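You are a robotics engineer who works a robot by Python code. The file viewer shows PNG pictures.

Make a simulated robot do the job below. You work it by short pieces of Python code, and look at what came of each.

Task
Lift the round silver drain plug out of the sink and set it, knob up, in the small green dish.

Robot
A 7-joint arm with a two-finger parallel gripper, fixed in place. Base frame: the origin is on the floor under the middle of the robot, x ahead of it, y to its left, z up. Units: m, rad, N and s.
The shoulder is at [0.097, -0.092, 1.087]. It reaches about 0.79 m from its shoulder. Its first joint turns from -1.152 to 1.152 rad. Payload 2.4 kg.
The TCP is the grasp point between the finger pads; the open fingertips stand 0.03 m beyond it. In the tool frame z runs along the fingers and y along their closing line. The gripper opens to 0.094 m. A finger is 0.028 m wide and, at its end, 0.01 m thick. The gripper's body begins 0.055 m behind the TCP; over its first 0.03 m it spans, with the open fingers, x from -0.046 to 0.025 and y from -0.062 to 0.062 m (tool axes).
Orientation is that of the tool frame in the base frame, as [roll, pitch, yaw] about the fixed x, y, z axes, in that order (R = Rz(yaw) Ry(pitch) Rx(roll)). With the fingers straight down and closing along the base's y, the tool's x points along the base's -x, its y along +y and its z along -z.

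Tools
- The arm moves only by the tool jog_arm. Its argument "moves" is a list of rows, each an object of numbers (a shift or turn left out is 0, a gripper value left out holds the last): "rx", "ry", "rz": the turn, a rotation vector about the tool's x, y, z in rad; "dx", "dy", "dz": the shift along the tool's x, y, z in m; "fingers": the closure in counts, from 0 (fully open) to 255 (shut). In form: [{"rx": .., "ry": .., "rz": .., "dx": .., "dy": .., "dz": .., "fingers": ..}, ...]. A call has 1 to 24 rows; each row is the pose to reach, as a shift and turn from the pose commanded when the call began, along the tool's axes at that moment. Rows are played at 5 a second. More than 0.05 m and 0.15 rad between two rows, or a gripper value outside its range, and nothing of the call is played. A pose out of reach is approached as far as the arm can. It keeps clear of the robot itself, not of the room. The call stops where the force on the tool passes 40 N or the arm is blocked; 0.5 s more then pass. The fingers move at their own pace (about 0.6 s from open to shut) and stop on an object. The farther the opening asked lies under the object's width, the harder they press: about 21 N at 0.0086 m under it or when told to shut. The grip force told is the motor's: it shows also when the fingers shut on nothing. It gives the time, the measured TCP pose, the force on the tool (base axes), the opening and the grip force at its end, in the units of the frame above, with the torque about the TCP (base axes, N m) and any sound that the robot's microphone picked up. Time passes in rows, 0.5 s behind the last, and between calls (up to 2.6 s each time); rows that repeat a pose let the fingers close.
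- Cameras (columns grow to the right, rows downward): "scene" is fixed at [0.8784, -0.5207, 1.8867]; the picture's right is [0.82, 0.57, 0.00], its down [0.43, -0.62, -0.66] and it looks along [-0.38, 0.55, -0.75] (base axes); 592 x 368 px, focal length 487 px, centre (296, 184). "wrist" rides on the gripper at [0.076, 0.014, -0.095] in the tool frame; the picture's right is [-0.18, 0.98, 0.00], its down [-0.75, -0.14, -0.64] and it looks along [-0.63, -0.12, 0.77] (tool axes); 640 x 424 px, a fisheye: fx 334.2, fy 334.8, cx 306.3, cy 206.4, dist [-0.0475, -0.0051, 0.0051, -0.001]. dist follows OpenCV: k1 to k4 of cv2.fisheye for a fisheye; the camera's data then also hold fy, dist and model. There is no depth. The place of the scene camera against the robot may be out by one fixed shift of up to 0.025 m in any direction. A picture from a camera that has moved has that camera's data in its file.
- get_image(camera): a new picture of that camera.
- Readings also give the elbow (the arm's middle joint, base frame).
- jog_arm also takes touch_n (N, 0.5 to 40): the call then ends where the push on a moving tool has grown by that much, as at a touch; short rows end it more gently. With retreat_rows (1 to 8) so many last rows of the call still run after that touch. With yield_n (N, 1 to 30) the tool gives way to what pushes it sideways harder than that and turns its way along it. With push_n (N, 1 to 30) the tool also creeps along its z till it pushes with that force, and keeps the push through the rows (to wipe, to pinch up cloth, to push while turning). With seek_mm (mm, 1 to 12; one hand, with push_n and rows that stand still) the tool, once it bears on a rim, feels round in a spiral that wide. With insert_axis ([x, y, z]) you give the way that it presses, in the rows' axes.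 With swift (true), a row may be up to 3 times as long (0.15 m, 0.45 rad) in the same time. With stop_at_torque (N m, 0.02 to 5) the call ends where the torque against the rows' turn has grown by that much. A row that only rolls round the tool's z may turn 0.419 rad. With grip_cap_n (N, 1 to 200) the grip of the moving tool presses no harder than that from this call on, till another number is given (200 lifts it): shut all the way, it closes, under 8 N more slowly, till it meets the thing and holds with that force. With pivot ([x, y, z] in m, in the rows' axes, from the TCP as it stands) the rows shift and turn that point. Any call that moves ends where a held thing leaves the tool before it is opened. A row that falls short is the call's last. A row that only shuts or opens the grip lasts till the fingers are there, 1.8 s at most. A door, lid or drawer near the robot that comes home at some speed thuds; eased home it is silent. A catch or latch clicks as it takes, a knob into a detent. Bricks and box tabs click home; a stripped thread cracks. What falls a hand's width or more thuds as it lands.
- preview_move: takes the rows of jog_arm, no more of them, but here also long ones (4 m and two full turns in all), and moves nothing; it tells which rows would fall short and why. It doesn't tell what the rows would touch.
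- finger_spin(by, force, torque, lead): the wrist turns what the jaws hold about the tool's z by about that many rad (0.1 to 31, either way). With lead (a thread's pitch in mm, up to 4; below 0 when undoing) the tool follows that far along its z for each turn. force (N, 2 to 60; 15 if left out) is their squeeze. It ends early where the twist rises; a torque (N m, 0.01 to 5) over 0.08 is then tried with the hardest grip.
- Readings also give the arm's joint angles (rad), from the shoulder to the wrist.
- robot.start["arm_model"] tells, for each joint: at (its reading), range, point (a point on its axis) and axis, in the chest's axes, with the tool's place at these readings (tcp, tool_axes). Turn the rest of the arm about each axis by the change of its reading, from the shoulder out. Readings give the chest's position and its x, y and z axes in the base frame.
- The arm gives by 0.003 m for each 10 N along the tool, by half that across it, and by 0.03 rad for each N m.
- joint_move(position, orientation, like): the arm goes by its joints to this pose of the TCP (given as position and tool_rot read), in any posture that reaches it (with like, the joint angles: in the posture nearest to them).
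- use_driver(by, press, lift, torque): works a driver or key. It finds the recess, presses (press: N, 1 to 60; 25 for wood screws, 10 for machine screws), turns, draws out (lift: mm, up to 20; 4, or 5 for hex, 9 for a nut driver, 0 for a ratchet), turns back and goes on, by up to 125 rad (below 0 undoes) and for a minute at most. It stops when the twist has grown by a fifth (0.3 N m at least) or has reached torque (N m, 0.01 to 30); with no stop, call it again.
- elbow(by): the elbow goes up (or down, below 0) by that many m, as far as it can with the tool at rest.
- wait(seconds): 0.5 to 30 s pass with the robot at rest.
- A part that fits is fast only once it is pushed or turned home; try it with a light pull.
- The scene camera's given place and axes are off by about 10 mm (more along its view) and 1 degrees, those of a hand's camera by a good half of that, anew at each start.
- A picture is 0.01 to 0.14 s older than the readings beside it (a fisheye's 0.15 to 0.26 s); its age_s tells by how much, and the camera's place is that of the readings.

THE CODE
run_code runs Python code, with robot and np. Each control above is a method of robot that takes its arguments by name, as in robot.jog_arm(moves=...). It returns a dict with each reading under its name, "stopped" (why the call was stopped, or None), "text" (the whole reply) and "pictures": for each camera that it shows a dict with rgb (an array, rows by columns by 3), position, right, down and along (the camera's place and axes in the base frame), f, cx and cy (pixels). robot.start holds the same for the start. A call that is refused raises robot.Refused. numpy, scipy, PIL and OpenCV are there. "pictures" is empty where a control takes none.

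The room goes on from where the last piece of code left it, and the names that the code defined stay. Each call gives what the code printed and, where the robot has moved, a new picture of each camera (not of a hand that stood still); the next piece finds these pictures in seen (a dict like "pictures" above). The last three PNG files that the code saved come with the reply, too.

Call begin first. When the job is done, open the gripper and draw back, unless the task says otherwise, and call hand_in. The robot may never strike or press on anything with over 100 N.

Request:
begin()

```text
The code runs in /workdir/runs/start0.
time_s: 0.0
position: [0.3385, -0.0223, 1.1281]
tool_rot: [-3.141, 0.002, -3.141]
ft_force: [0.6, 0.0, 0.3]
ft_torque: [0.0, 0.02, 0.03]
gripper_width: 0.0938
grasp_force: 0.1
joint angles: [0.761, -1.044, -0.106, 2.1, 0.0, 1.148, 0.284]
elbow: [0.0934, -0.0926, 1.4128]
chest position: [0.0006, -0.0001, 1.1191]
chest axes: [[1.0, -0.0002, 0.0], [0.0002, 1.0, 0.0], [0.0, 0.0, 1.0]]
at 0 s; pictures: scene, wrist
```

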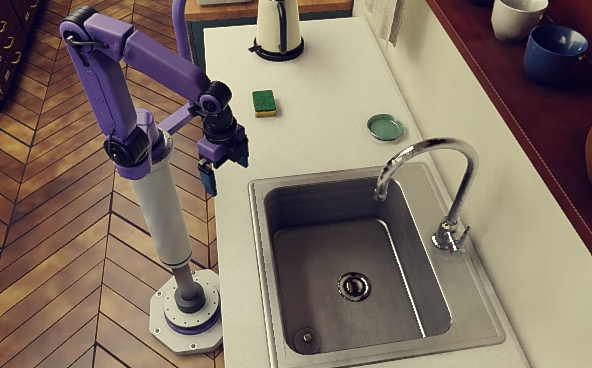

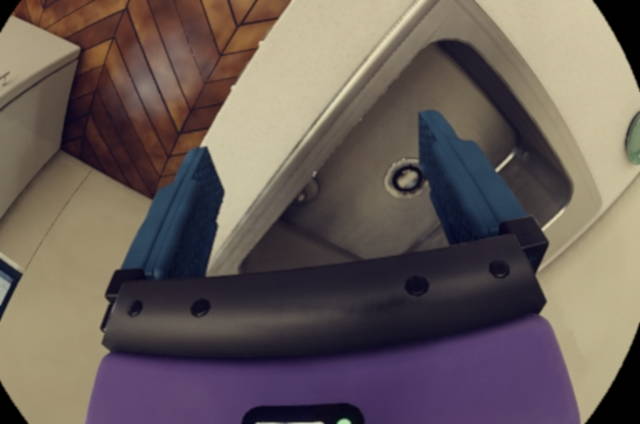

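```python
import numpy as np, cv2
from PIL import Image
s=robot.start
for k,v in s.items():
    if k!='pictures': print(k,v)
for c,p in s['pictures'].items():
    print(c,{k:v for k,v in p.items() if k!='rgb'})
def zoom(rgb,box,sc,name):
    x0,y0,x1,y1=box
    im=Image.fromarray(rgb).crop(box).resize((int((x1-x0)*sc),int((y1-y0)*sc)),Image.BICUBIC)
    im.save(name)
zoom(s['pictures']['scene']['rgb'],(230,90,520,368),4,'a.png')
zoom(s['pictures']['scene']['rgb'],(270,300,350,368),12,'b.png')
zoom(s['pictures']['wrist']['rgb'],(220,100,480,300),4,'c.png')
```

```text
stopped None
text time_s: 0.0
position: [0.3385, -0.0223, 1.1281]
tool_rot: [-3.141, 0.002, -3.141]
ft_force: [0.6, 0.0, 0.3]
ft_torque: [0.0, 0.02, 0.03]
gripper_width: 0.0938
grasp_force: 0.1
joint angles: [0.761, -1.044, -0.106, 2.1, 0.0, 1.148, 0.284]
elbow: [0.0934, -0.0926, 1.4128]
chest position: [0.0006, -0.0001, 1.1191]
chest axes: [[1.0, -0.0002, 0.0], [0.0002, 1.0, 0.0], [0.0, 0.0, 1.0]]
time_s 0.0
position [0.3385, -0.0223, 1.1281]
tool_rot [-3.141, 0.002, -3.141]
ft_force [0.6, 0.0, 0.3]
ft_torque [0.0, 0.02, 0.03]
gripper_width 0.0938
grasp_force 0.1
joint angles [0.761, -1.044, -0.106, 2.1, 0.0, 1.148, 0.284]
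elbow [0.0934, -0.0926, 1.4128]
chest position [0.0006, -0.0001, 1.1191]
chest axes [[1.0, -0.0002, 0.0], [0.0002, 1.0, 0.0], [0.0, 0.0, 1.0]]
arm_model {'at': [0.76079, -1.04441, -0.10699, 2.09998, -0.00017, 1.1486, 0.28397], 'range': [[-1.11701, 1.11701], [-2.25147, 2.25147], [-1.46608, 2.05949], [0.03491, 2.56563], [-2.86234, 2.86234], [-2.00713, 2.00713], [-3.00197, 3.00197]], 'point': [[0.0, 0.0, -0.113], [0.0971, -0.0924, -0.033], [0.0971, -0.0924, 0.0], [0.0925, -0.0937, 0.2924], [0.1783, -0.0687, 0.2813], [0.3383, -0.022, 0.2064], [0.3383, -0.022, 0.1434]], 'axis': [[0.0, 0.0, -1.0], [0.0, 0.0, -1.0], [-0.2799, 0.96, 0.0], [-0.2799, 0.96, 0.0], [0.8757, 0.2553, -0.4097], [-0.2799, 0.96, -0.0001], [0.0, -0.0001, -1.0]], 'slides': [False, False, False, False, False, False, False], 'tcp': [0.3383, -0.0221, 0.0084], 'tool_axes': [[-1.0, 0.0003, 0.0], [0.0003, 1.0, -0.0001], [0.0, -0.0001, -1.0]]}
scene {'position': array([ 0.8784, -0.5207,  1.8867]), 'right': array([0.8222, 0.5692, 0.    ]), 'down': array([ 0.4261, -0.6155, -0.663 ]), 'along': array([-0.3774,  0.5451, -0.7486]), 'f': 487.4, 'cx': 296.0, 'cy': 184.0, 'age_s': 0.039}
wrist {'position': array([ 0.2611, -0.0089,  1.2218]), 'right': array([ 1.846e-01,  9.828e-01, -1.000e-04]), 'down': array([ 0.7535, -0.1415,  0.642 ]), 'along': array([ 0.631 , -0.1186, -0.7667]), 'f': 334.2, 'cx': 306.3, 'cy': 206.4, 'fy': 334.8, 'dist': array([-0.0475, -0.0051,  0.0051, -0.001 ]), 'model': 'fisheye', 'age_s': 0.199}
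at 0 s; pictures: a.png, b.png, c.png
```

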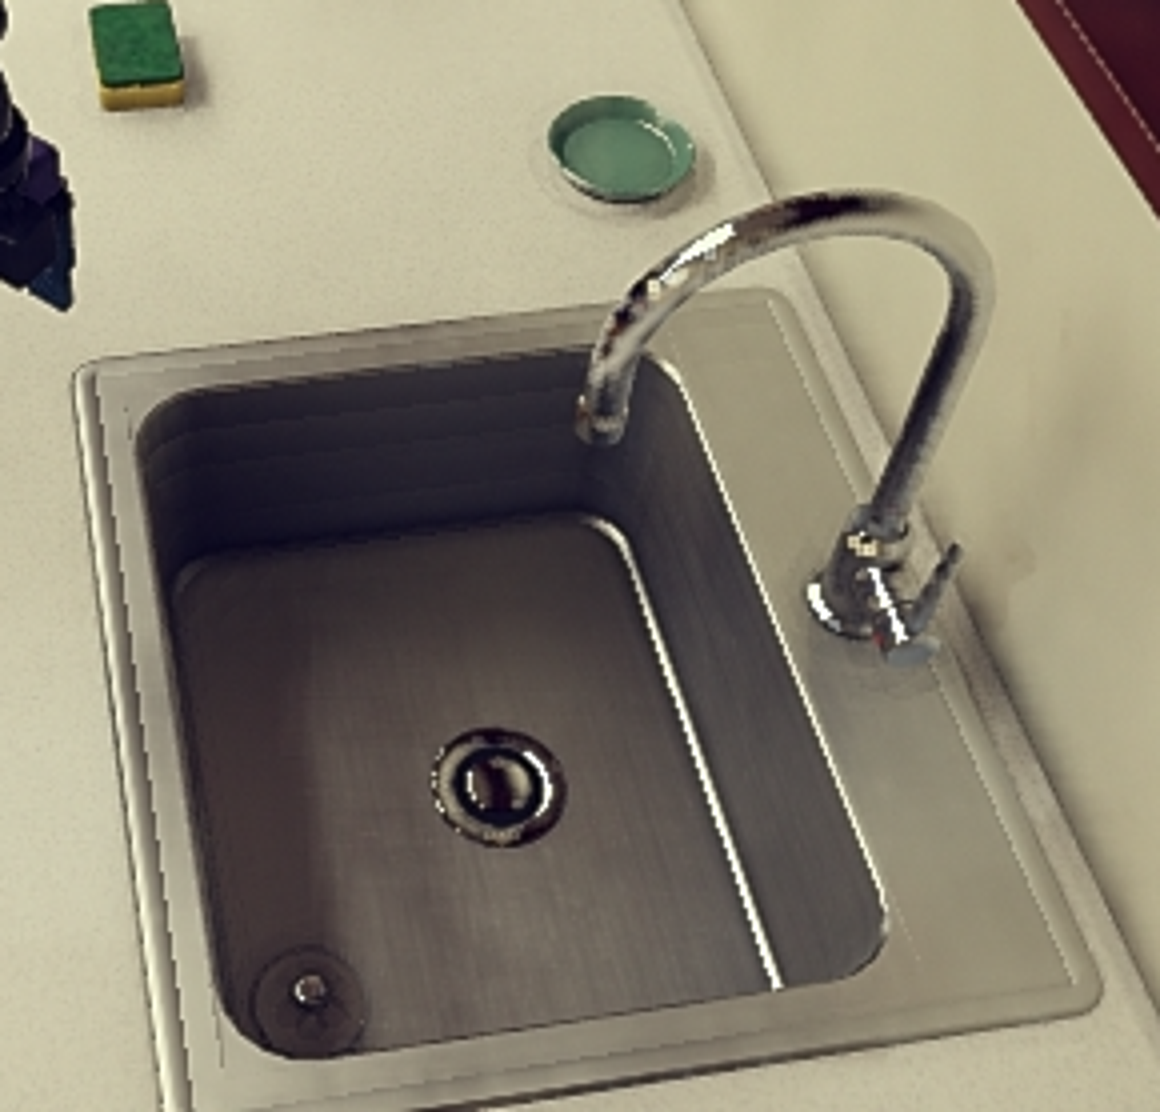

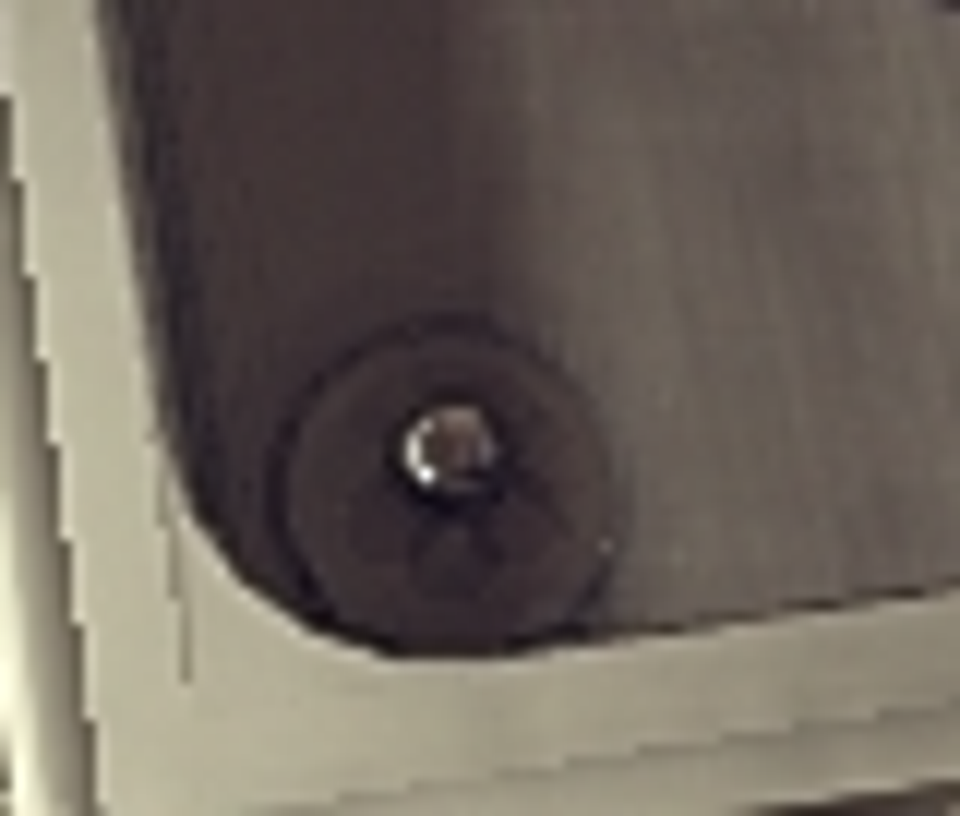

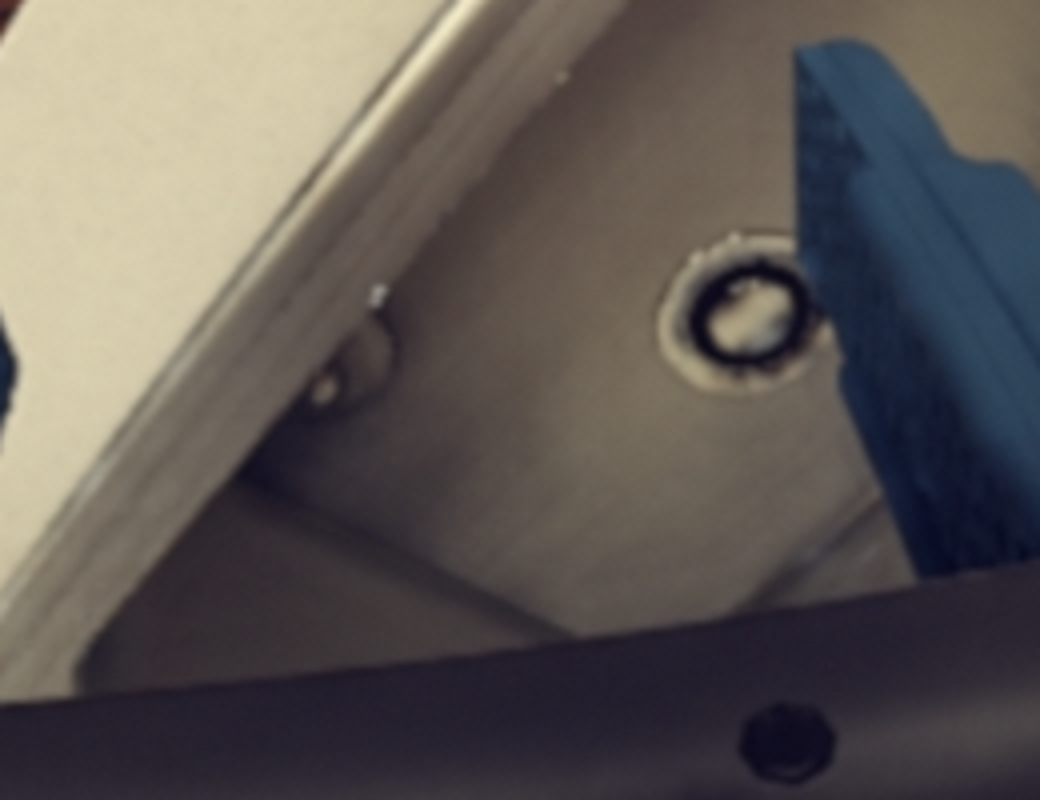

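```python
from scipy.spatial.transform import Rotation as Rot
np.set_printoptions(precision=4,suppress=True)
def ray(p,u,v):
    if p.get('model')=='fisheye':
        K=np.array([[p['f'],0,p['cx']],[0,p['fy'],p['cy']],[0,0,1.]])
        xd=(u-p['cx'])/p['f']; yd=(v-p['cy'])/p['fy']
        td=np.hypot(xd,yd); k=p['dist']; t=td
        for i in range(30):
            t=td/(1+k[0]*t**2+k[1]*t**4+k[2]*t**6+k[3]*t**8)
        if td<1e-9: d=np.array([0,0,1.])
        else: d=np.array([np.sin(t)*xd/td,np.sin(t)*yd/td,np.cos(t)])
    else:
        d=np.array([(u-p['cx'])/p['f'],(v-p['cy'])/p['f'],1.])
    w=d[0]*np.array(p['right'])+d[1]*np.array(p['down'])+d[2]*np.array(p['along'])
    return np.array(p['position']),w/np.linalg.norm(w)
def proj(p,X):
    d=np.array(X)-np.array(p['position'])
    x,y,z=d@p['right'],d@p['down'],d@p['along']
    if p.get('model')=='fisheye':
        r=np.hypot(x,y); t=np.arctan2(r,z); k=p['dist']
        td=t*(1+k[0]*t**2+k[1]*t**4+k[2]*t**6+k[3]*t**8)
        return np.array([p['cx']+p['f']*td*x/r,p['cy']+p['fy']*td*y/r])
    return np.array([p['cx']+p['f']*x/z,p['cy']+p['f']*y/z])
def onz(p,u,v,z):
    o,d=ray(p,u,v); return o+d*(z-o[2])/d[2]
def tri(obs):
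    A=np.zeros((3,3));b=np.zeros(3);rs=[]
    for p,u,v in obs:
        o,d=ray(p,u,v);M=np.eye(3)-np.outer(d,d);A+=M;b+=M@o;rs.append((o,M))
    X=np.linalg.solve(A,b)
    return X,[round(float(np.linalg.norm(M@(X-o))),4) for o,M in rs]
S0=s['pictures']['scene'];W0=s['pictures']['wrist']
print('drain',tri([(S0,354.5,286.5),(W0,407.5,178.5)]))
print('knob',tri([(S0,307.3,337.2),(W0,301,197.5)]))
print('dish',tri([(S0,385,127),(W0,645,138)]))
print('corner',tri([(S0,266,192),(W0,445,41)]))
print('corner',tri([(S0,396,178),(W0,572,200)]))
for z in (0.85,0.9,0.95):
    print(z)
    for n,(u,v) in dict(c1=(263,188),c2=(395,174),c3=(455,332),c4=(287,357),dish=(385,127),fauc=(443,240),sponge=(265,110)).items():
        print(n,onz(S0,u,v,z))
```

```text
drain (array([0.6326, 0.1108, 0.731 ]), [0.0015, 0.0015])
knob (array([ 0.616 , -0.0884,  0.7614]), [0.0035, 0.0035])
dish (array([0.472 , 0.5345, 0.912 ]), [0.0059, 0.0059])
corner (array([0.3372, 0.1179, 0.9107]), [0.0034, 0.0034])
corner (array([0.5924, 0.3746, 0.9001]), [0.0025, 0.0025])
0.85
c1 [0.2878 0.1688 0.85  ]
c2 [0.5693 0.429  0.85  ]
c3 [0.9005 0.0729 0.85  ]
c4 [ 0.6241 -0.1876  0.85  ]
dish [0.4503 0.5932 0.85  ]
fauc [0.7773 0.2914 0.85  ]
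sponge [0.0874 0.4431 0.85  ]
0.9
c1 [0.3163 0.1356 0.9   ]
c2 [0.5842 0.3832 0.9   ]
c3 [0.8994 0.0442 0.9   ]
c4 [ 0.6364 -0.2037  0.9   ]
dish [0.471  0.5394 0.9   ]
fauc [0.7821 0.2522 0.9   ]
sponge [0.1255 0.3966 0.9   ]
0.95
c1 [0.3448 0.1023 0.95  ]
c2 [0.5991 0.3374 0.95  ]
c3 [0.8983 0.0156 0.95  ]
c4 [ 0.6486 -0.2198  0.95  ]
dish [0.4916 0.4857 0.95  ]
fauc [0.787 0.213 0.95 ]
sponge [0.1637 0.3501 0.95  ]
at 0 s; pictures: none, as the robot has not moved
```

```python
def projN(p,X):
    d=X-np.array(p['position'])
    x,y,z=d@p['right'],d@p['down'],d@p['along']
    if p.get('model')=='fisheye':
        r=np.hypot(x,y)+1e-12; t=np.arctan2(r,z); k=p['dist']
        td=t*(1+k[0]*t**2+k[1]*t**4+k[2]*t**6+k[3]*t**8)
        return p['cx']+p['f']*td*x/r,p['cy']+p['fy']*td*y/r
    return p['cx']+p['f']*x/z,p['cy']+p['f']*y/z
def ortho(p,z,xr,yr,res,name=None,grid=0.1,gain=1.0):
    xs=np.arange(xr[0],xr[1],res); ys=np.arange(yr[1],yr[0],-res)
    X,Y=np.meshgrid(xs,ys); P=np.stack([X,Y,np.full_like(X,z)],-1)
    u,v=projN(p,P)
    im=cv2.remap(np.ascontiguousarray(p['rgb']),u.astype(np.float32),v.astype(np.float32),cv2.INTER_CUBIC)
    im=np.clip(im.astype(float)*gain,0,255).astype(np.uint8)
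    if grid:
        ov=im.copy()
        for gx in np.arange(np.ceil(xr[0]/grid)*grid,xr[1],grid):
            c=int(round((gx-xr[0])/res)); cv2.line(ov,(c,0),(c,im.shape[0]),(0,255,255),1); cv2.putText(im,'%.2f'%gx,(c+2,12),0,0.45,(255,255,0),1)
        for gy in np.arange(np.ceil(yr[0]/grid)*grid,yr[1],grid):
            r=int(round((yr[1]-gy)/res)); cv2.line(ov,(0,r),(im.shape[1],r),(0,255,255),1); cv2.putText(im,'%.2f'%gy,(2,r-2),0,0.45,(255,255,0),1)
        im=cv2.addWeighted(im,0.7,ov,0.3,0)
    if name: Image.fromarray(im).save(name)
    return im
ortho(S0,0.90,(0.1,1.1),(-0.35,0.7),0.001,'a.png')
ortho(W0,0.90,(0.1,1.1),(-0.35,0.7),0.001,'b.png')
ortho(S0,0.73,(0.1,1.1),(-0.35,0.7),0.001,'c.png',gain=1.5)
```

```text
at 0 s; pictures: a.png, b.png, c.png
```

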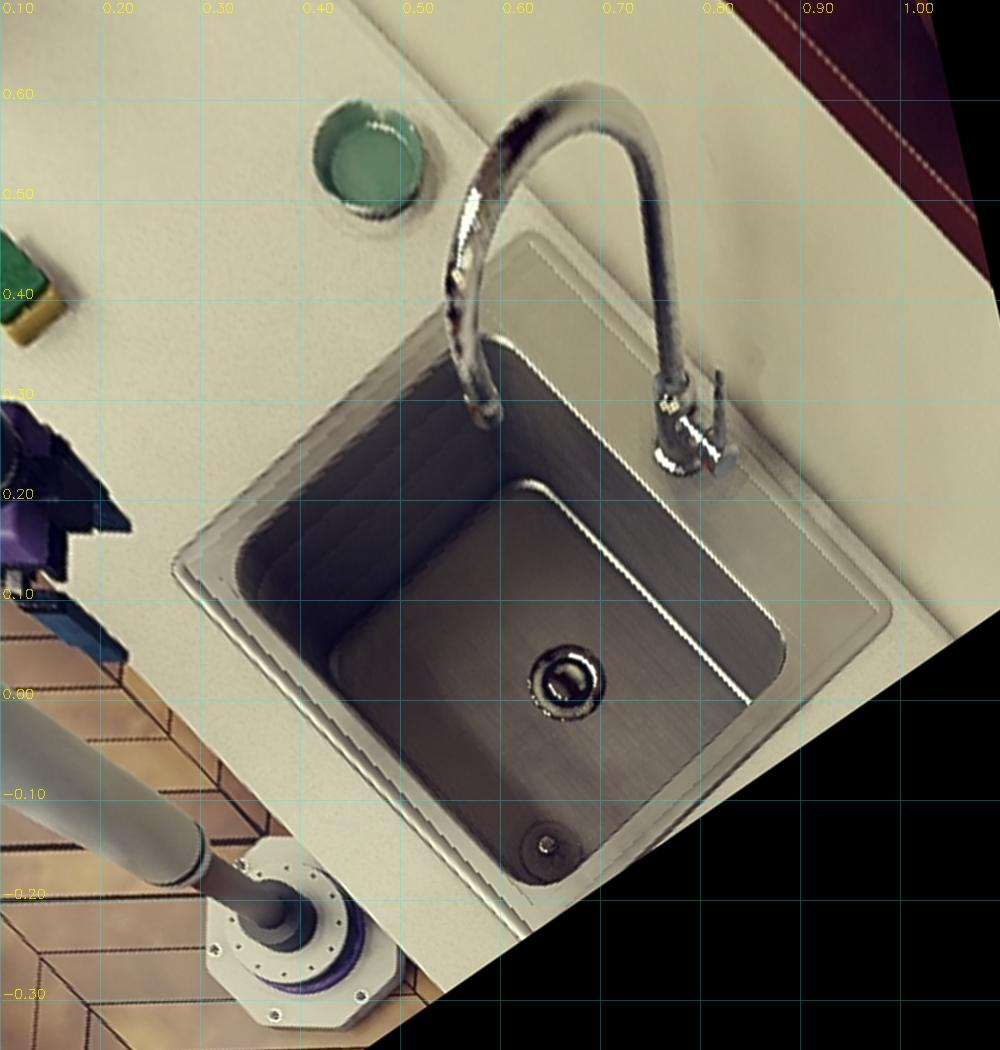

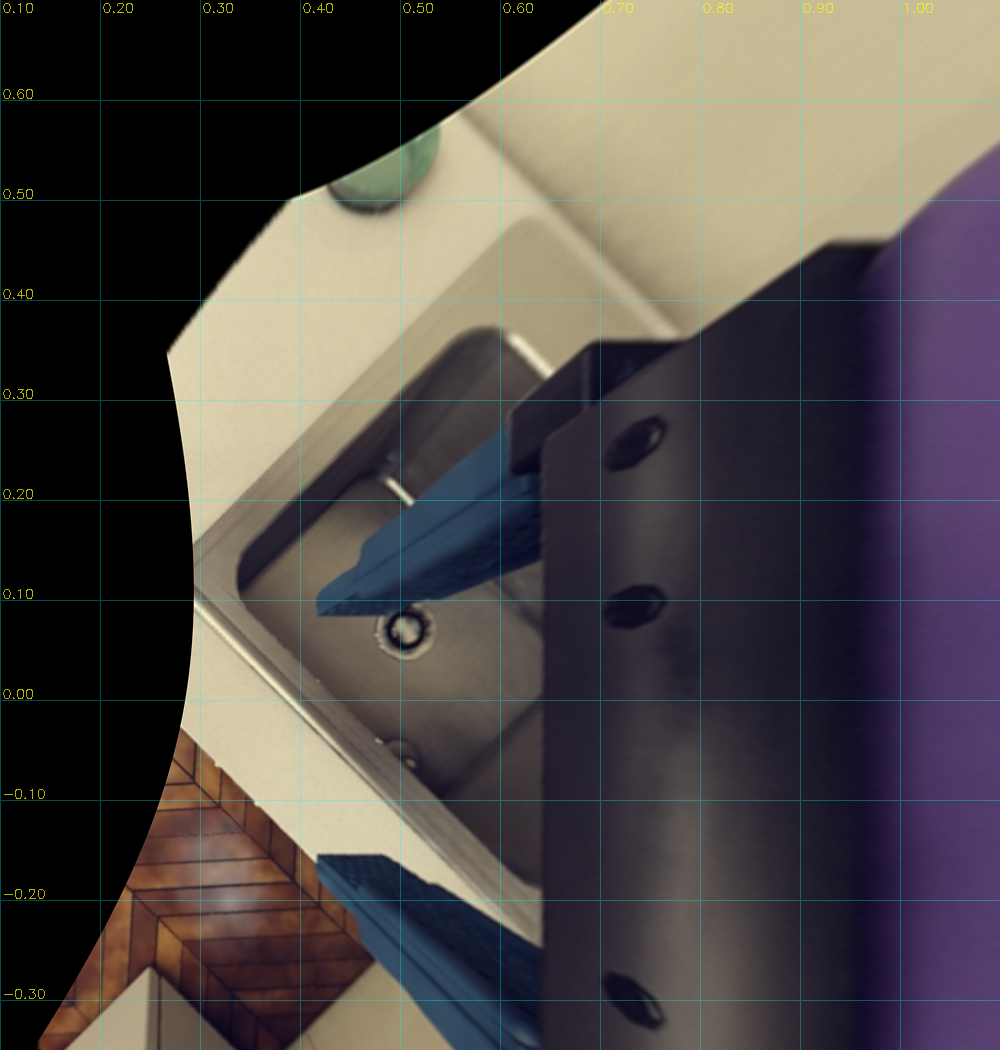

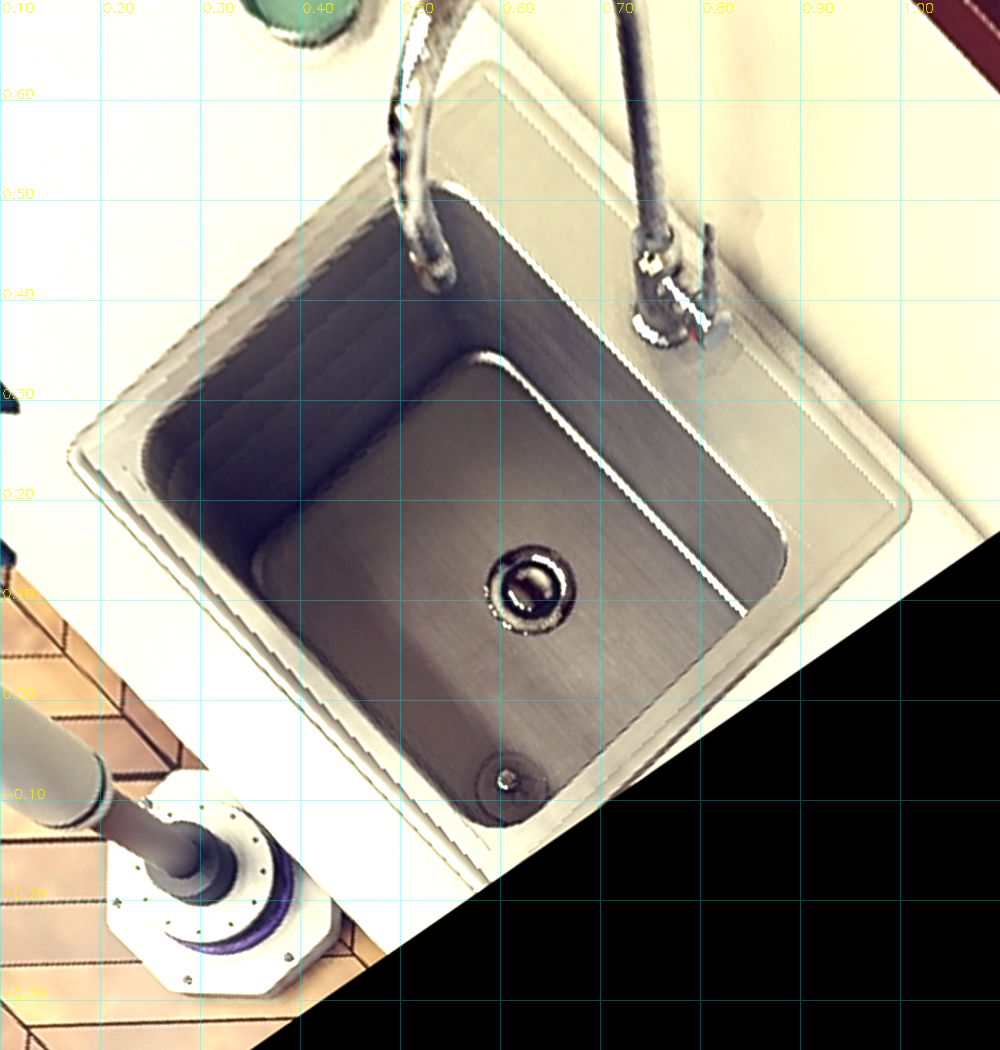

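```python
last=robot.start
def pose(r=None):
    r=r or last
    return np.array(r['position']),Rot.from_euler('xyz',r['tool_rot'])
def Rdown(yaw_deg,tilt_deg=0):
    # tool x along yaw; tilt>0: the hand's back leans toward tool +x
    return Rot.from_euler('xyz',[np.pi,0,np.radians(yaw_deg)])*Rot.from_rotvec([0,-np.radians(tilt_deg),0])
def rows_to(p,R=None,step=0.025,rstep=0.12,fingers=None,hold=0):
    p0,R0=pose()
    if R is None: R=R0
    d=R0.inv().apply(np.array(p)-p0); rv=(R0.inv()*R).as_rotvec()
    n=int(max(1,np.ceil(np.linalg.norm(d)/step),np.ceil(np.linalg.norm(rv)/rstep)))
    rows=[]
    for i in list(range(1,n+1))+[n]*hold:
        a=i/n
        row=dict(dx=float(d[0]*a),dy=float(d[1]*a),dz=float(d[2]*a),rx=float(rv[0]*a),ry=float(rv[1]*a),rz=float(rv[2]*a))
        if fingers is not None: row['fingers']=fingers
        rows.append(row)
    return rows
def show(r):
    print({k:r.get(k) for k in ('stopped','time_s','position','tool_rot','ft_force','ft_torque','gripper_width','grasp_force','joint angles','elbow')})
    ex=[l for l in r['text'].split('\n') if l.split(':')[0] not in ('time_s','position','tool_rot','ft_force','ft_torque','gripper_width','grasp_force','joint angles','elbow','chest position','chest axes')]
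    if ex: print(ex)
def go(p,R=None,step=0.025,rstep=0.12,fingers=None,hold=0,**kw):
    global last
    rows=rows_to(p,R,step,rstep,fingers,hold)
    assert len(rows)<=24,len(rows)
    last=robot.jog_arm(moves=rows,**kw); show(last); return last
print(Rdown(43.5,10).as_matrix())
rows=rows_to([0.40,-0.06,1.128],Rdown(43.5))
print(len(rows),rows[-1])
print(robot.preview_move(moves=rows)['text'])
```

```text
[[ 0.7144  0.6884 -0.126 ]
 [ 0.6779 -0.7254 -0.1195]
 [-0.1736  0.     -0.9848]]
20 {'dx': -0.06147732320527803, 'dy': -0.03773630281047659, 'dz': 0.00024531960745064667, 'rx': 0.002101489080186689, 'ry': 0.0016560254066112369, 'rz': 2.3829654214752773}
every row is in reach
at 0 s; pictures: scene, wrist
```

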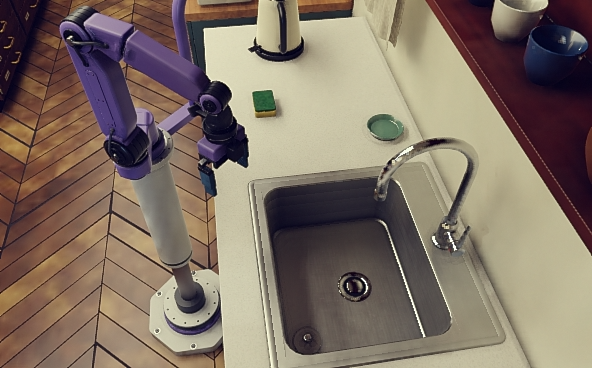

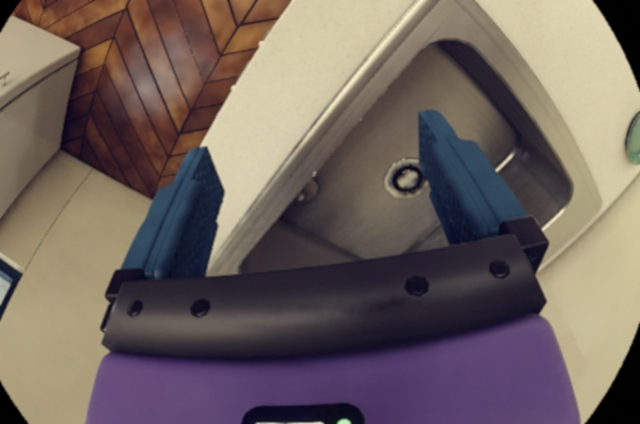

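```python
r=go([0.40,-0.06,1.128],Rdown(43.5))
P1=r['pictures']; print(P1.keys())
```

```text
{'stopped': None, 'time_s': 4.5, 'position': [0.3998, -0.0616, 1.129], 'tool_rot': [-3.139, 0.001, 0.755], 'ft_force': [-0.6, 0.4, -0.1], 'ft_torque': [-0.01, 0.0, -0.02], 'gripper_width': 0.0938, 'grasp_force': 0.1, 'joint angles': [0.541, -0.572, 0.009, 1.977, 0.0, 1.157, 2.419], 'elbow': [0.1455, -0.0673, 1.4109]}
["joints allow a turn about the tool's z of: [0.698, -5.411]"]
dict_keys([])
at 4 s; pictures: scene, wrist
```

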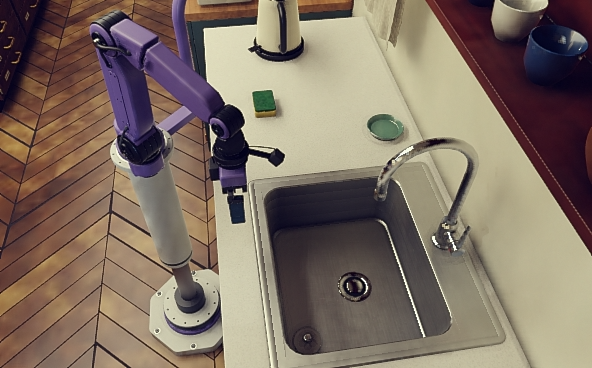

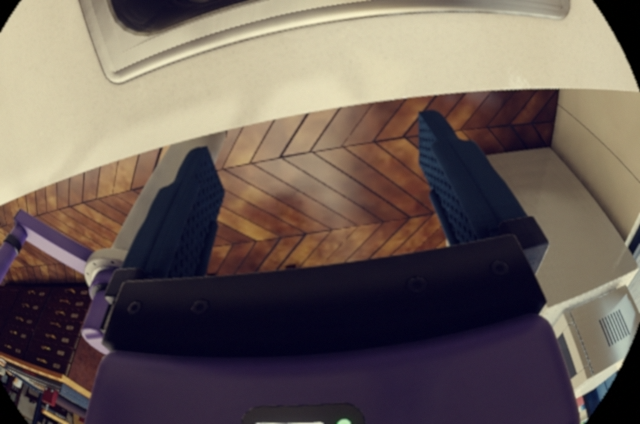

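```python
P1=dict(seen)
r=go([0.625,-0.085,0.99],Rdown(43.5),step=0.02,hold=2)
```

```text
{'stopped': None, 'time_s': 7.8, 'position': [0.6252, -0.0824, 0.9896], 'tool_rot': [-3.139, 0.004, 0.757], 'ft_force': [0.7, -0.9, -0.9], 'ft_torque': [-0.01, -0.02, 0.02], 'gripper_width': 0.0938, 'grasp_force': 0.0, 'joint angles': [0.365, -0.297, 0.916, 1.089, 0.0, 1.14, 2.316], 'elbow': [0.3711, -0.0633, 1.2744]}
['mean force: [0.15, -0.05, -0.13]', "joints allow a turn about the tool's z of: [0.698, -5.411]"]
at 8 s; pictures: scene, wrist
```

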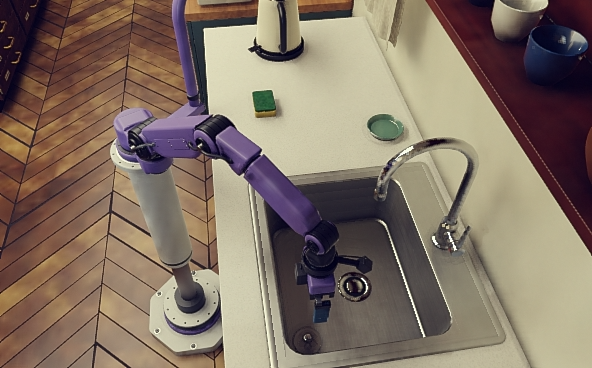

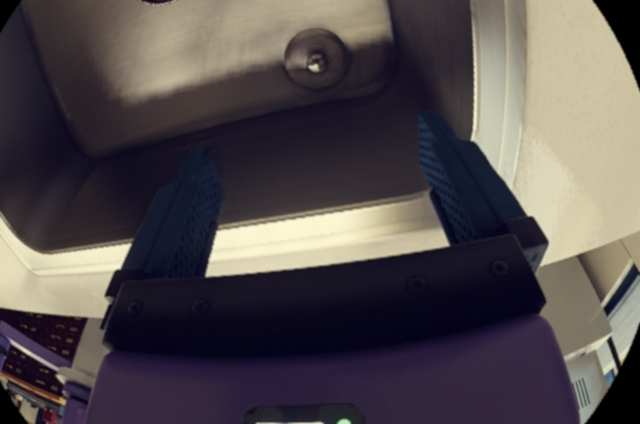

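```python
P2=dict(seen); W2=P2['wrist']; print({k:v for k,v in W2.items() if k!='rgb'})
g=lambda im,gm=0.6:(255*(im/255.)**gm).astype(np.uint8)
zoom(g(W2['rgb']),(270,15,370,105),10,'a.png')
ortho(W2,0.90,(0.3,0.9),(-0.35,0.25),0.0006,'b.png',grid=0.05)
zoom(g(P2['scene']['rgb']),(260,200,400,368),6,'c.png')
print(tri([(S0,307.3,337.2),(W0,301,197.5),(W2,316,64)]))
print(tri([(S0,307.3,337.2),(W2,316,64)]))
print(tri([(W0,301,197.5),(W2,316,64)]))
```

```text
{'position': array([ 0.691 , -0.0402,  1.0819]), 'right': array([ 0.5414, -0.8408, -0.0026]), 'down': array([-0.6418, -0.4152,  0.6447]), 'along': array([-0.5431, -0.3473, -0.7644]), 'f': 334.2, 'cx': 306.3, 'cy': 206.4, 'fy': 334.8, 'dist': array([-0.0475, -0.0051,  0.0051, -0.001 ]), 'model': 'fisheye', 'age_s': 0.183}
(array([ 0.618 , -0.0911,  0.7618]), [0.0034, 0.0056, 0.0054])
(array([ 0.6193, -0.0946,  0.7687]), [0.003, 0.003])
(array([ 0.6204, -0.0909,  0.7595]), [0.005, 0.005])
at 8 s; pictures: a.png, b.png, c.png
```

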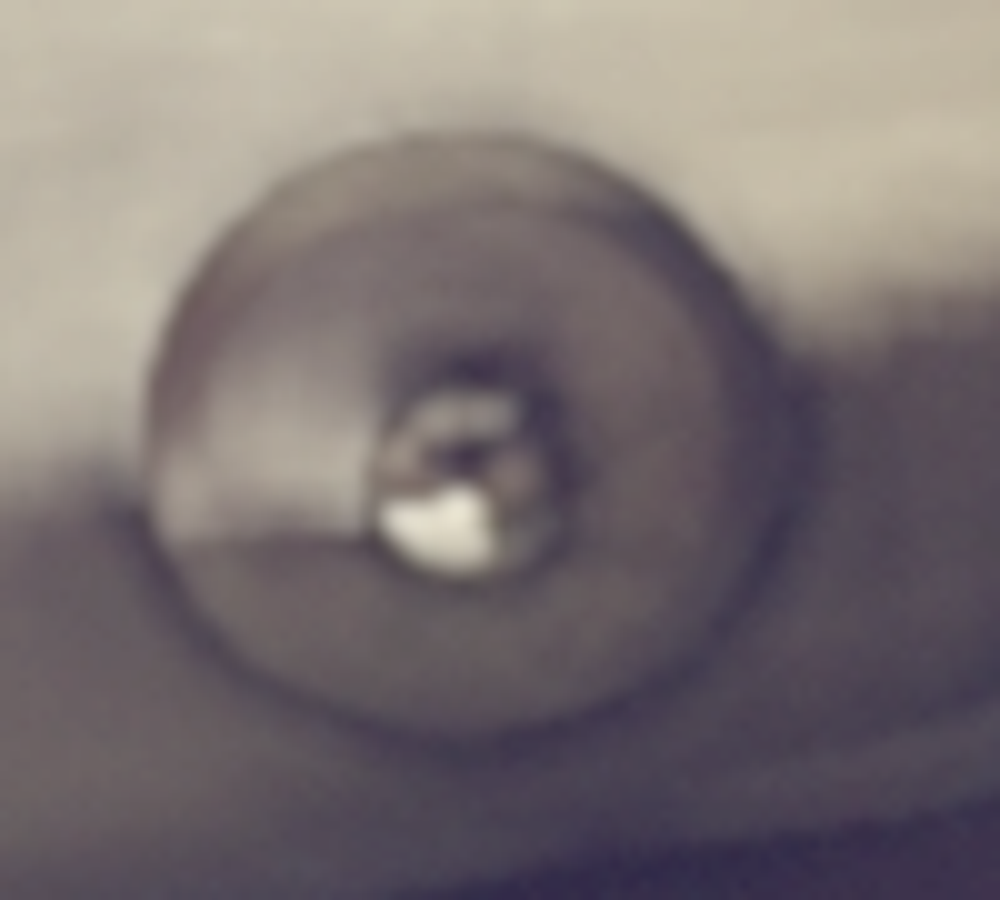

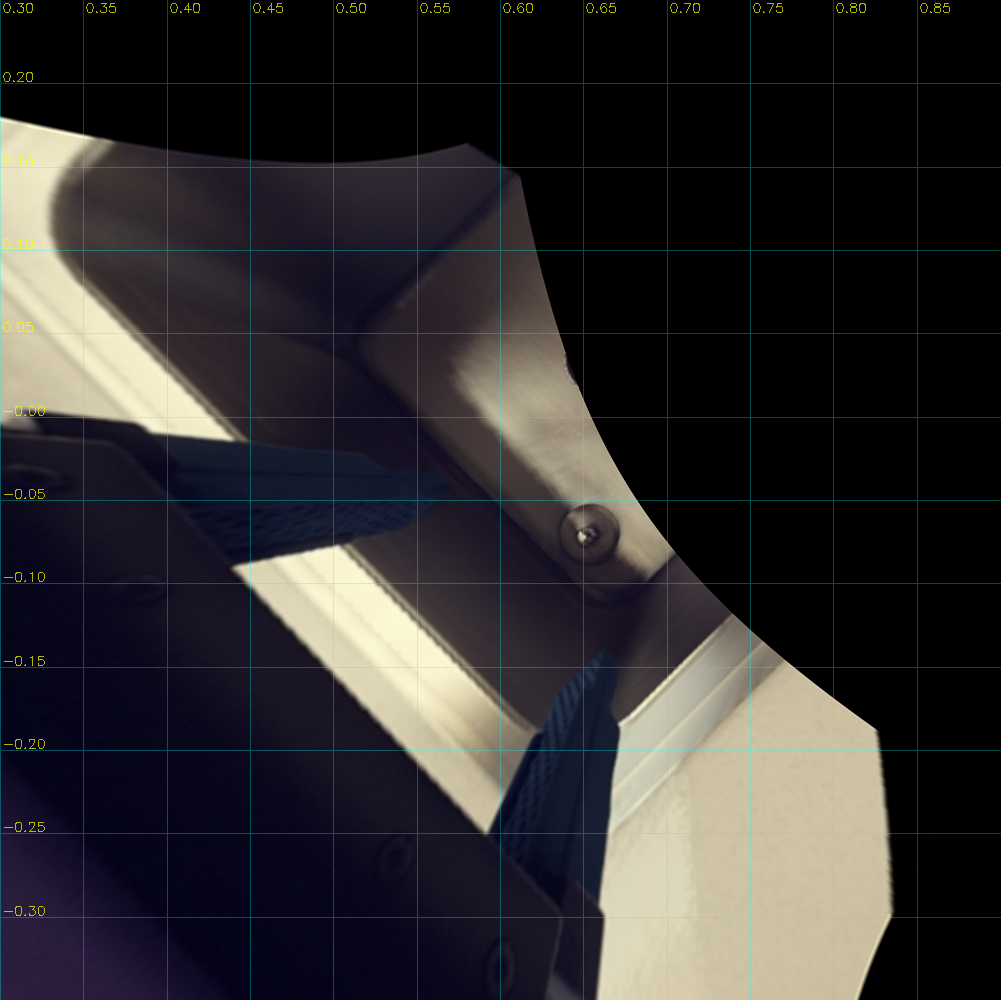

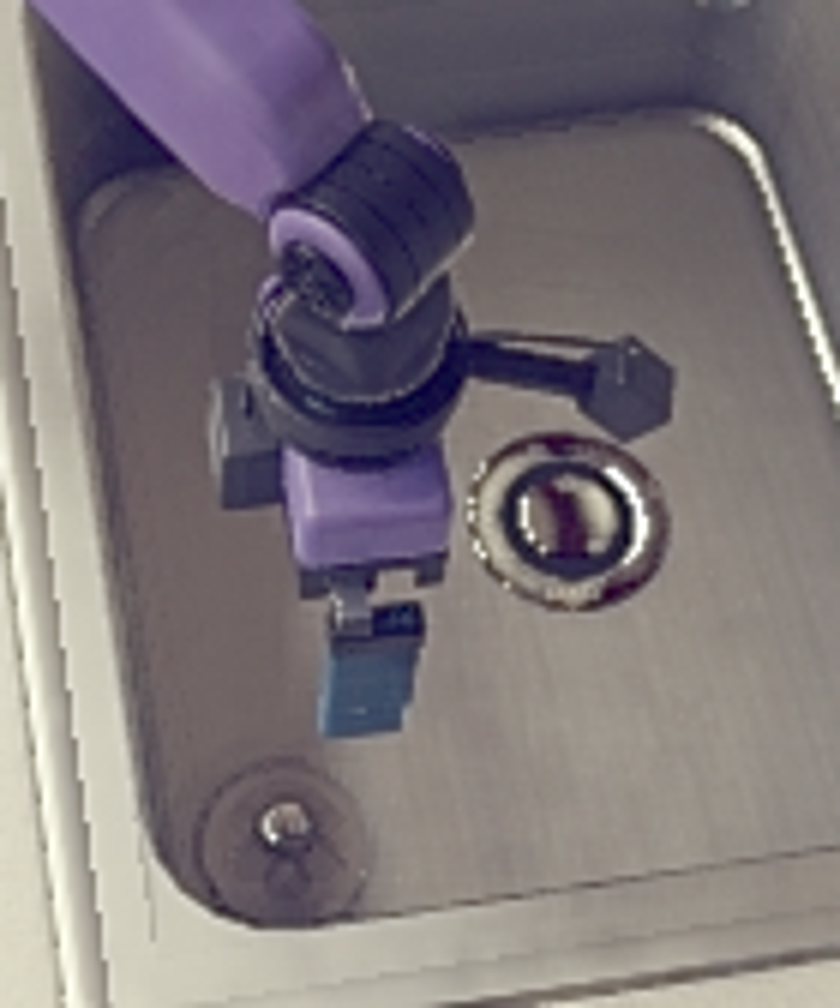

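```python
U=np.array([np.cos(np.radians(43.5)),np.sin(np.radians(43.5)),0]); V=np.array([U[1],-U[0],0]); Z=np.array([0,0,1.])
K=np.array([0.619,-0.091,0.76])
r=go(K+0.06*U+0.2*Z,Rdown(43.5),step=0.02,hold=2)
W3=robot.get_image(camera='wrist')['pictures']['wrist']
r=go(K+0.06*U+0.085*Z,Rdown(43.5),step=0.015,hold=3)
Image.fromarray(g(W3['rgb'])).save('a.png')
```

```text
{'stopped': None, 'time_s': 8.9, 'position': [0.6623, -0.0496, 0.9609], 'tool_rot': [-3.141, -0.004, 0.766], 'ft_force': [0.0, 0.6, -0.1], 'ft_torque': [-0.02, 0.02, -0.01], 'gripper_width': 0.0938, 'grasp_force': 0.0, 'joint angles': [0.272, -0.244, 1.103, 0.824, 0.005, 1.211, 2.347], 'elbow': [0.4011, -0.0442, 1.229]}
['mean force: [-0.07, -0.28, 0.18]', "joints allow a turn about the tool's z of: [0.698, -5.411]"]
{'stopped': None, 'time_s': 11.2, 'position': [0.6627, -0.0504, 0.8441], 'tool_rot': [3.136, -0.003, 0.758], 'ft_force': [0.1, 0.6, 1.1], 'ft_torque': [-0.01, 0.02, -0.01], 'gripper_width': 0.0938, 'grasp_force': 0.0, 'joint angles': [0.281, -0.258, 1.353, 0.759, -0.003, 1.025, 2.363], 'elbow': [0.4205, -0.0422, 1.1571]}
['mean force: [-0.26, -0.07, -0.05]', "joints allow a turn about the tool's z of: [0.698, -5.411]"]
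at 11 s; pictures: scene, wrist, a.png
```

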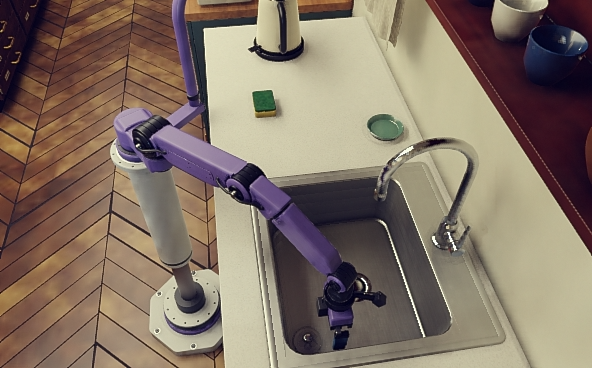

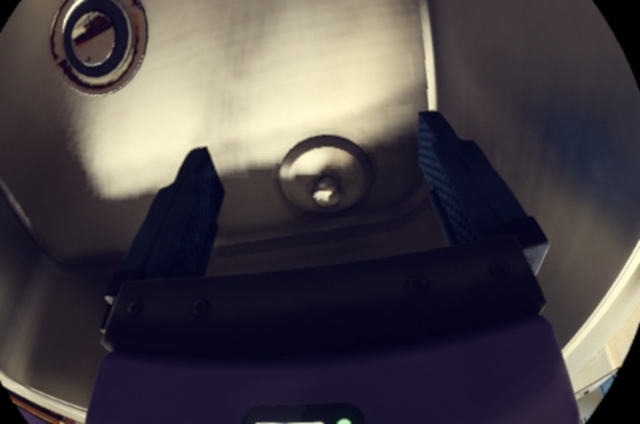

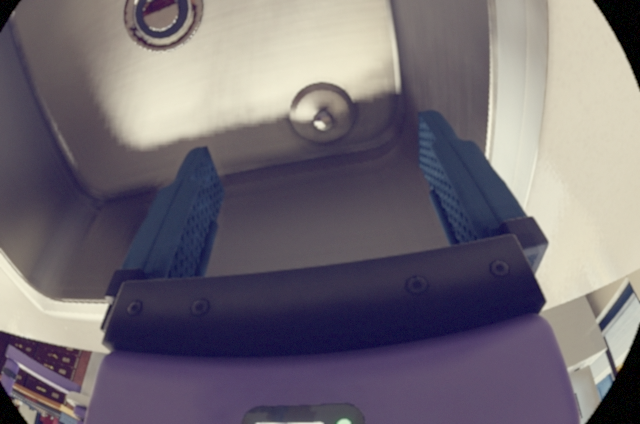

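```python
P4=dict(seen); W4=P4['wrist']
zoom(g(W4['rgb']),(270,125,380,235),9,'a.png')
zoom(g(W3['rgb']),(275,70,375,160),10,'b.png')
zoom(g(W4['rgb'],0.45),(130,90,530,290),3,'c.png')
p,R=pose()
for nm,q in dict(tcp=(0,0,0),l1=(0.014,-0.047,0.03),l2=(-0.014,-0.047,0.03),r1=(0.014,0.047,0.03),r2=(-0.014,0.047,0.03)).items():
    print(nm,proj(W4,p+R.apply(q)))
print(R.inv().apply(W4['position']-p))
```

```text
tcp [303.102 203.973]
l1 [194.7825 152.5825]
l2 [215.0945 200.3183]
r1 [407.9168 116.8071]
r2 [409.1313 171.1899]
[ 0.0762  0.0154 -0.0941]
at 11 s; pictures: a.png, b.png, c.png
```

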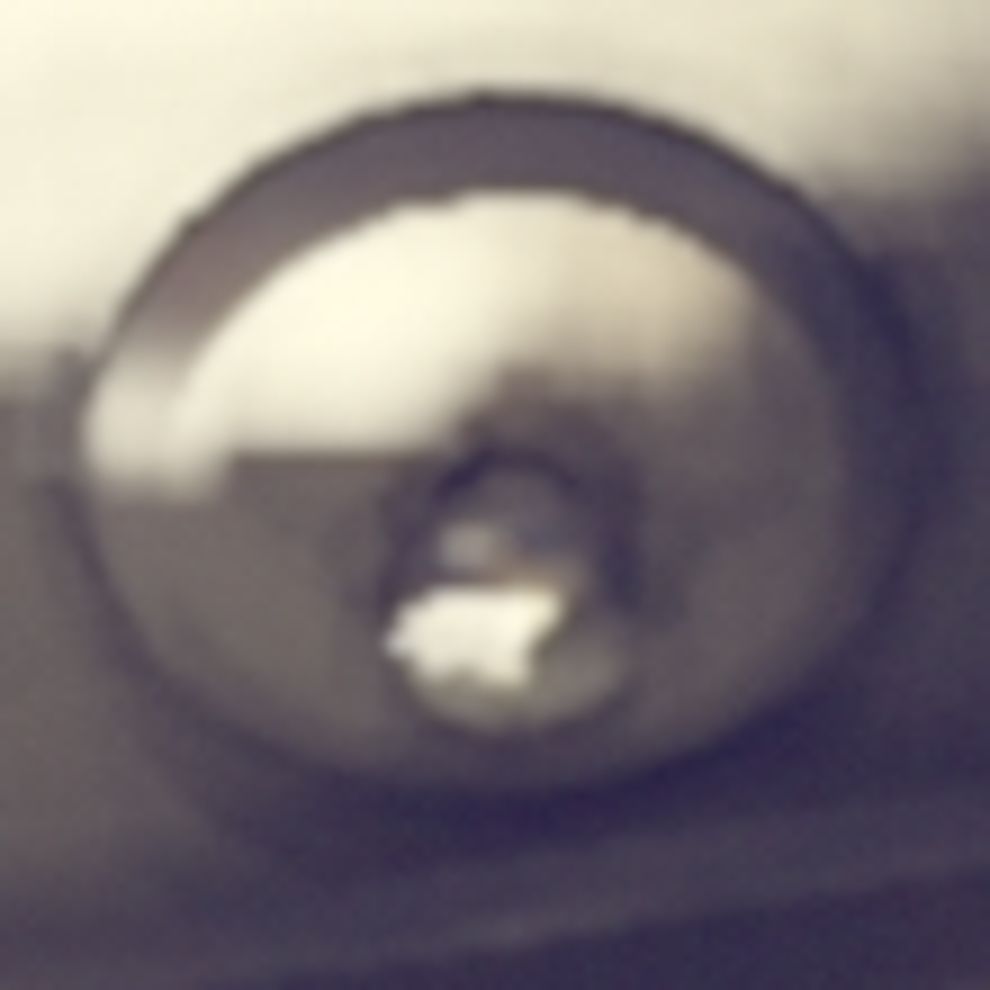

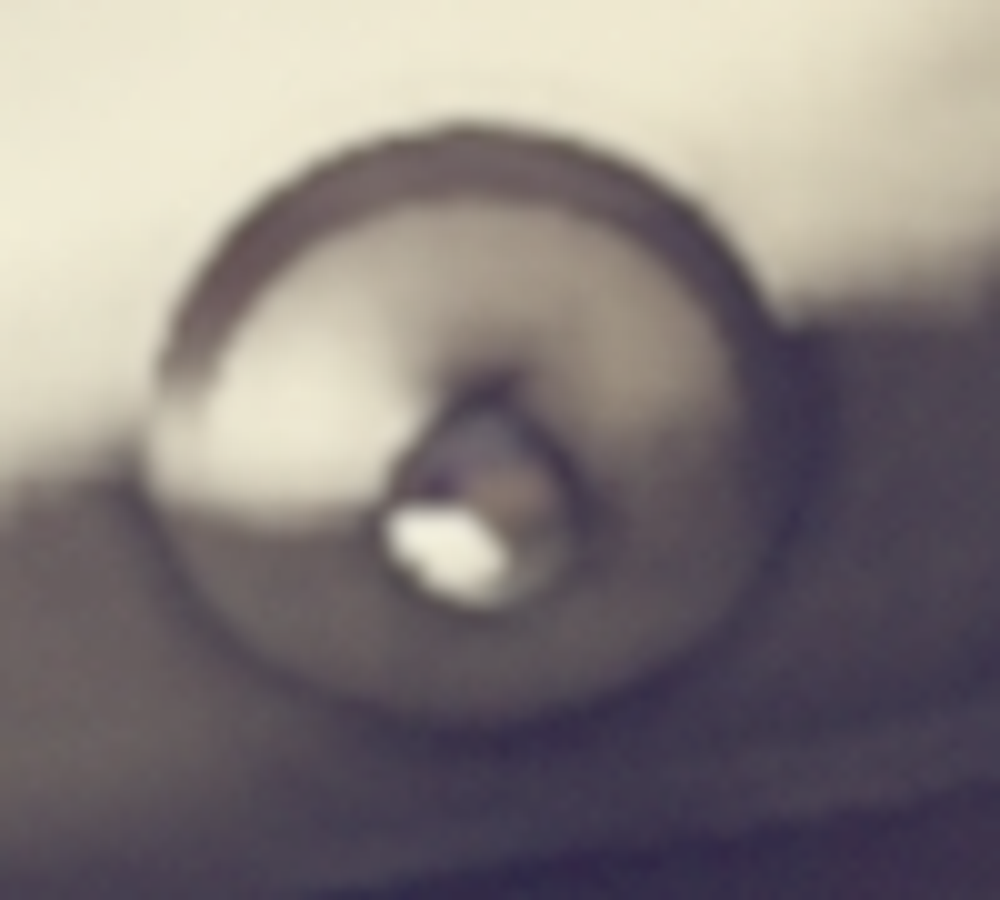

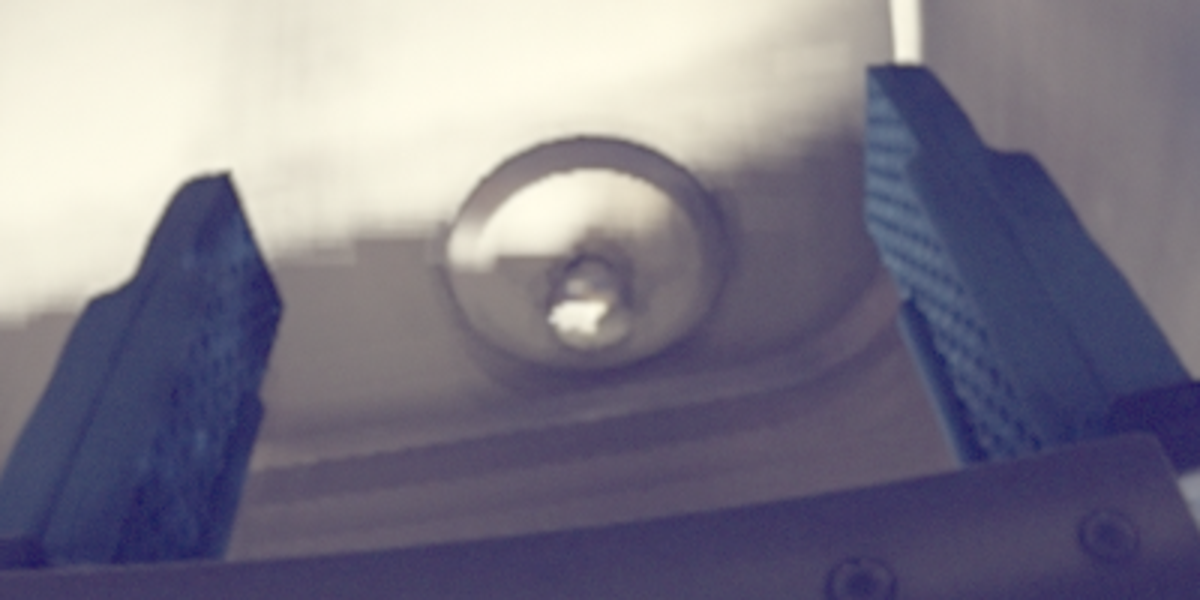

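```python
from scipy.optimize import least_squares
Cpos=np.array([0.0762,0.0154,-0.0941])
p,R=pose()
Rc_t=(R.inv().as_matrix()@np.stack([W4['right'],W4['down'],W4['along']],1))  # camera axes in tool
def corr(pc,x):
    q=dict(pc); M=np.stack([pc['right'],pc['down'],pc['along']],1)
    q['position']=np.array(pc['position'])+M@x[:3]
    M2=M@Rot.from_rotvec(x[3:6]).as_matrix()
    q['right'],q['down'],q['along']=M2[:,0],M2[:,1],M2[:,2]
    return q
tipsobs=[((0.013,-0.047,0.03),(206.3,147.2)),((-0.013,-0.047,0.03),(223.8,191)),((0.013,0.047,0.03),(418.8,111.7)),((-0.013,0.047,0.03),(418.5,162))]
p4,R4=pose()
knob_obs=[(W2,316.3,63),(W3,322.5,120.5),(W4,326.2,193.4),(W0,300.3,196.5)]
def zz(pts,o,sc): return [(o[0]+a/sc-0.5,o[1]+b/sc-0.5) for a,b in pts]
disc_obs=[(W2,zz([(460,130),(250,210),(145,430),(230,660),(470,745),(700,655),(795,430),(690,220)],(270,15),10)),
(W3,zz([(470,122),(250,215),(145,440),(240,645),(480,730),(710,630),(800,420),(700,200)],(275,70),10)),
(W4,zz([(500,92),(230,185),(82,430),(190,700),(500,795),(790,700),(920,440),(790,185)],(270,125),9))]
drain_obs=[(W0,zz([(658,320),(690,260),(750,232),(690,378),(750,395)],(220,100),4)),(W3,[(124,15),(135,41),(162,50),(191,39),(202,10)]),(W4,[(51,35),(60,74),(95,95),(130,80),(147,30)])]
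def res(x):
    e=list(x[:3]/0.005)+list(x[3:6]/0.01)
    c=corr(W4,x)
    for q,uv in tipsobs: e+=list((proj(c,p4+R4.apply(q))-uv)/1.5)
    for pc,u,v in knob_obs: e+=list((proj(corr(pc,x),[x[6],x[7],x[8]])-(u,v))/1.5)
    for pc,pts in disc_obs:
        for u,v in pts:
            X=onz(corr(pc,x),u,v,x[9]); e.append((np.hypot(X[0]-x[6],X[1]-x[7])-x[10])/0.001)
    for pc,pts in drain_obs:
        for u,v in pts:
            X=onz(corr(pc,x),u,v,x[13]); e.append((np.hypot(X[0]-x[11],X[1]-x[12])-x[14])/0.002)
    return np.array(e)
x0=np.r_[np.zeros(6),0.618,-0.091,0.76,0.74,0.034,0.632,0.11,0.73,0.045]
sol=least_squares(res,x0); xs=sol.x
print(xs); print(np.sqrt(np.diag(np.linalg.inv(sol.jac.T@sol.jac)))); print(np.round(sol.fun,1))
CX=xs[:6].copy()
ortho(corr(W4,CX),xs[13],(0.45,0.8),(-0.25,0.1),0.00035,'a.png',grid=0.05,gain=1.6)
ortho(corr(W3,CX),0.902,(0.3,0.9),(-0.35,0.25),0.0006,'b.png',grid=0.05)
```

```text
[-0.0047  0.0036  0.      0.0007 -0.001  -0.0022  0.6162 -0.0927  0.7625
  0.7437  0.034   0.6304  0.1061  0.7382  0.0451]
[0.0006 0.0006 0.0011 0.0031 0.0027 0.004  0.0009 0.0007 0.0018 0.0016
 0.0003 0.0014 0.0016 0.0022 0.0009]
[-0.9  0.7  0.   0.1 -0.1 -0.2 -0.2 -0.7  0.1  0.3 -0.3  0.2  0.1  0.3
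  0.   0.2  0.3  0.4  0.3 -0.1 -0.3 -0.5  0.4 -0.3 -1.1  0.8  0.6  0.6
  0.2 -0.2  0.7 -0.4 -0.3  0.1  0.  -1.  -1.   0.4  0.4 -0.1 -0.4  0.4
 -0.2  0.4 -0.2  0.   0.3  0.4  0.4 -0.4  0.9 -0.3 -0.6 -1.1  0.5 -0.6
 -0.2  0.5  0.4  0.2 -0.5]
at 11 s; pictures: a.png, b.png
```

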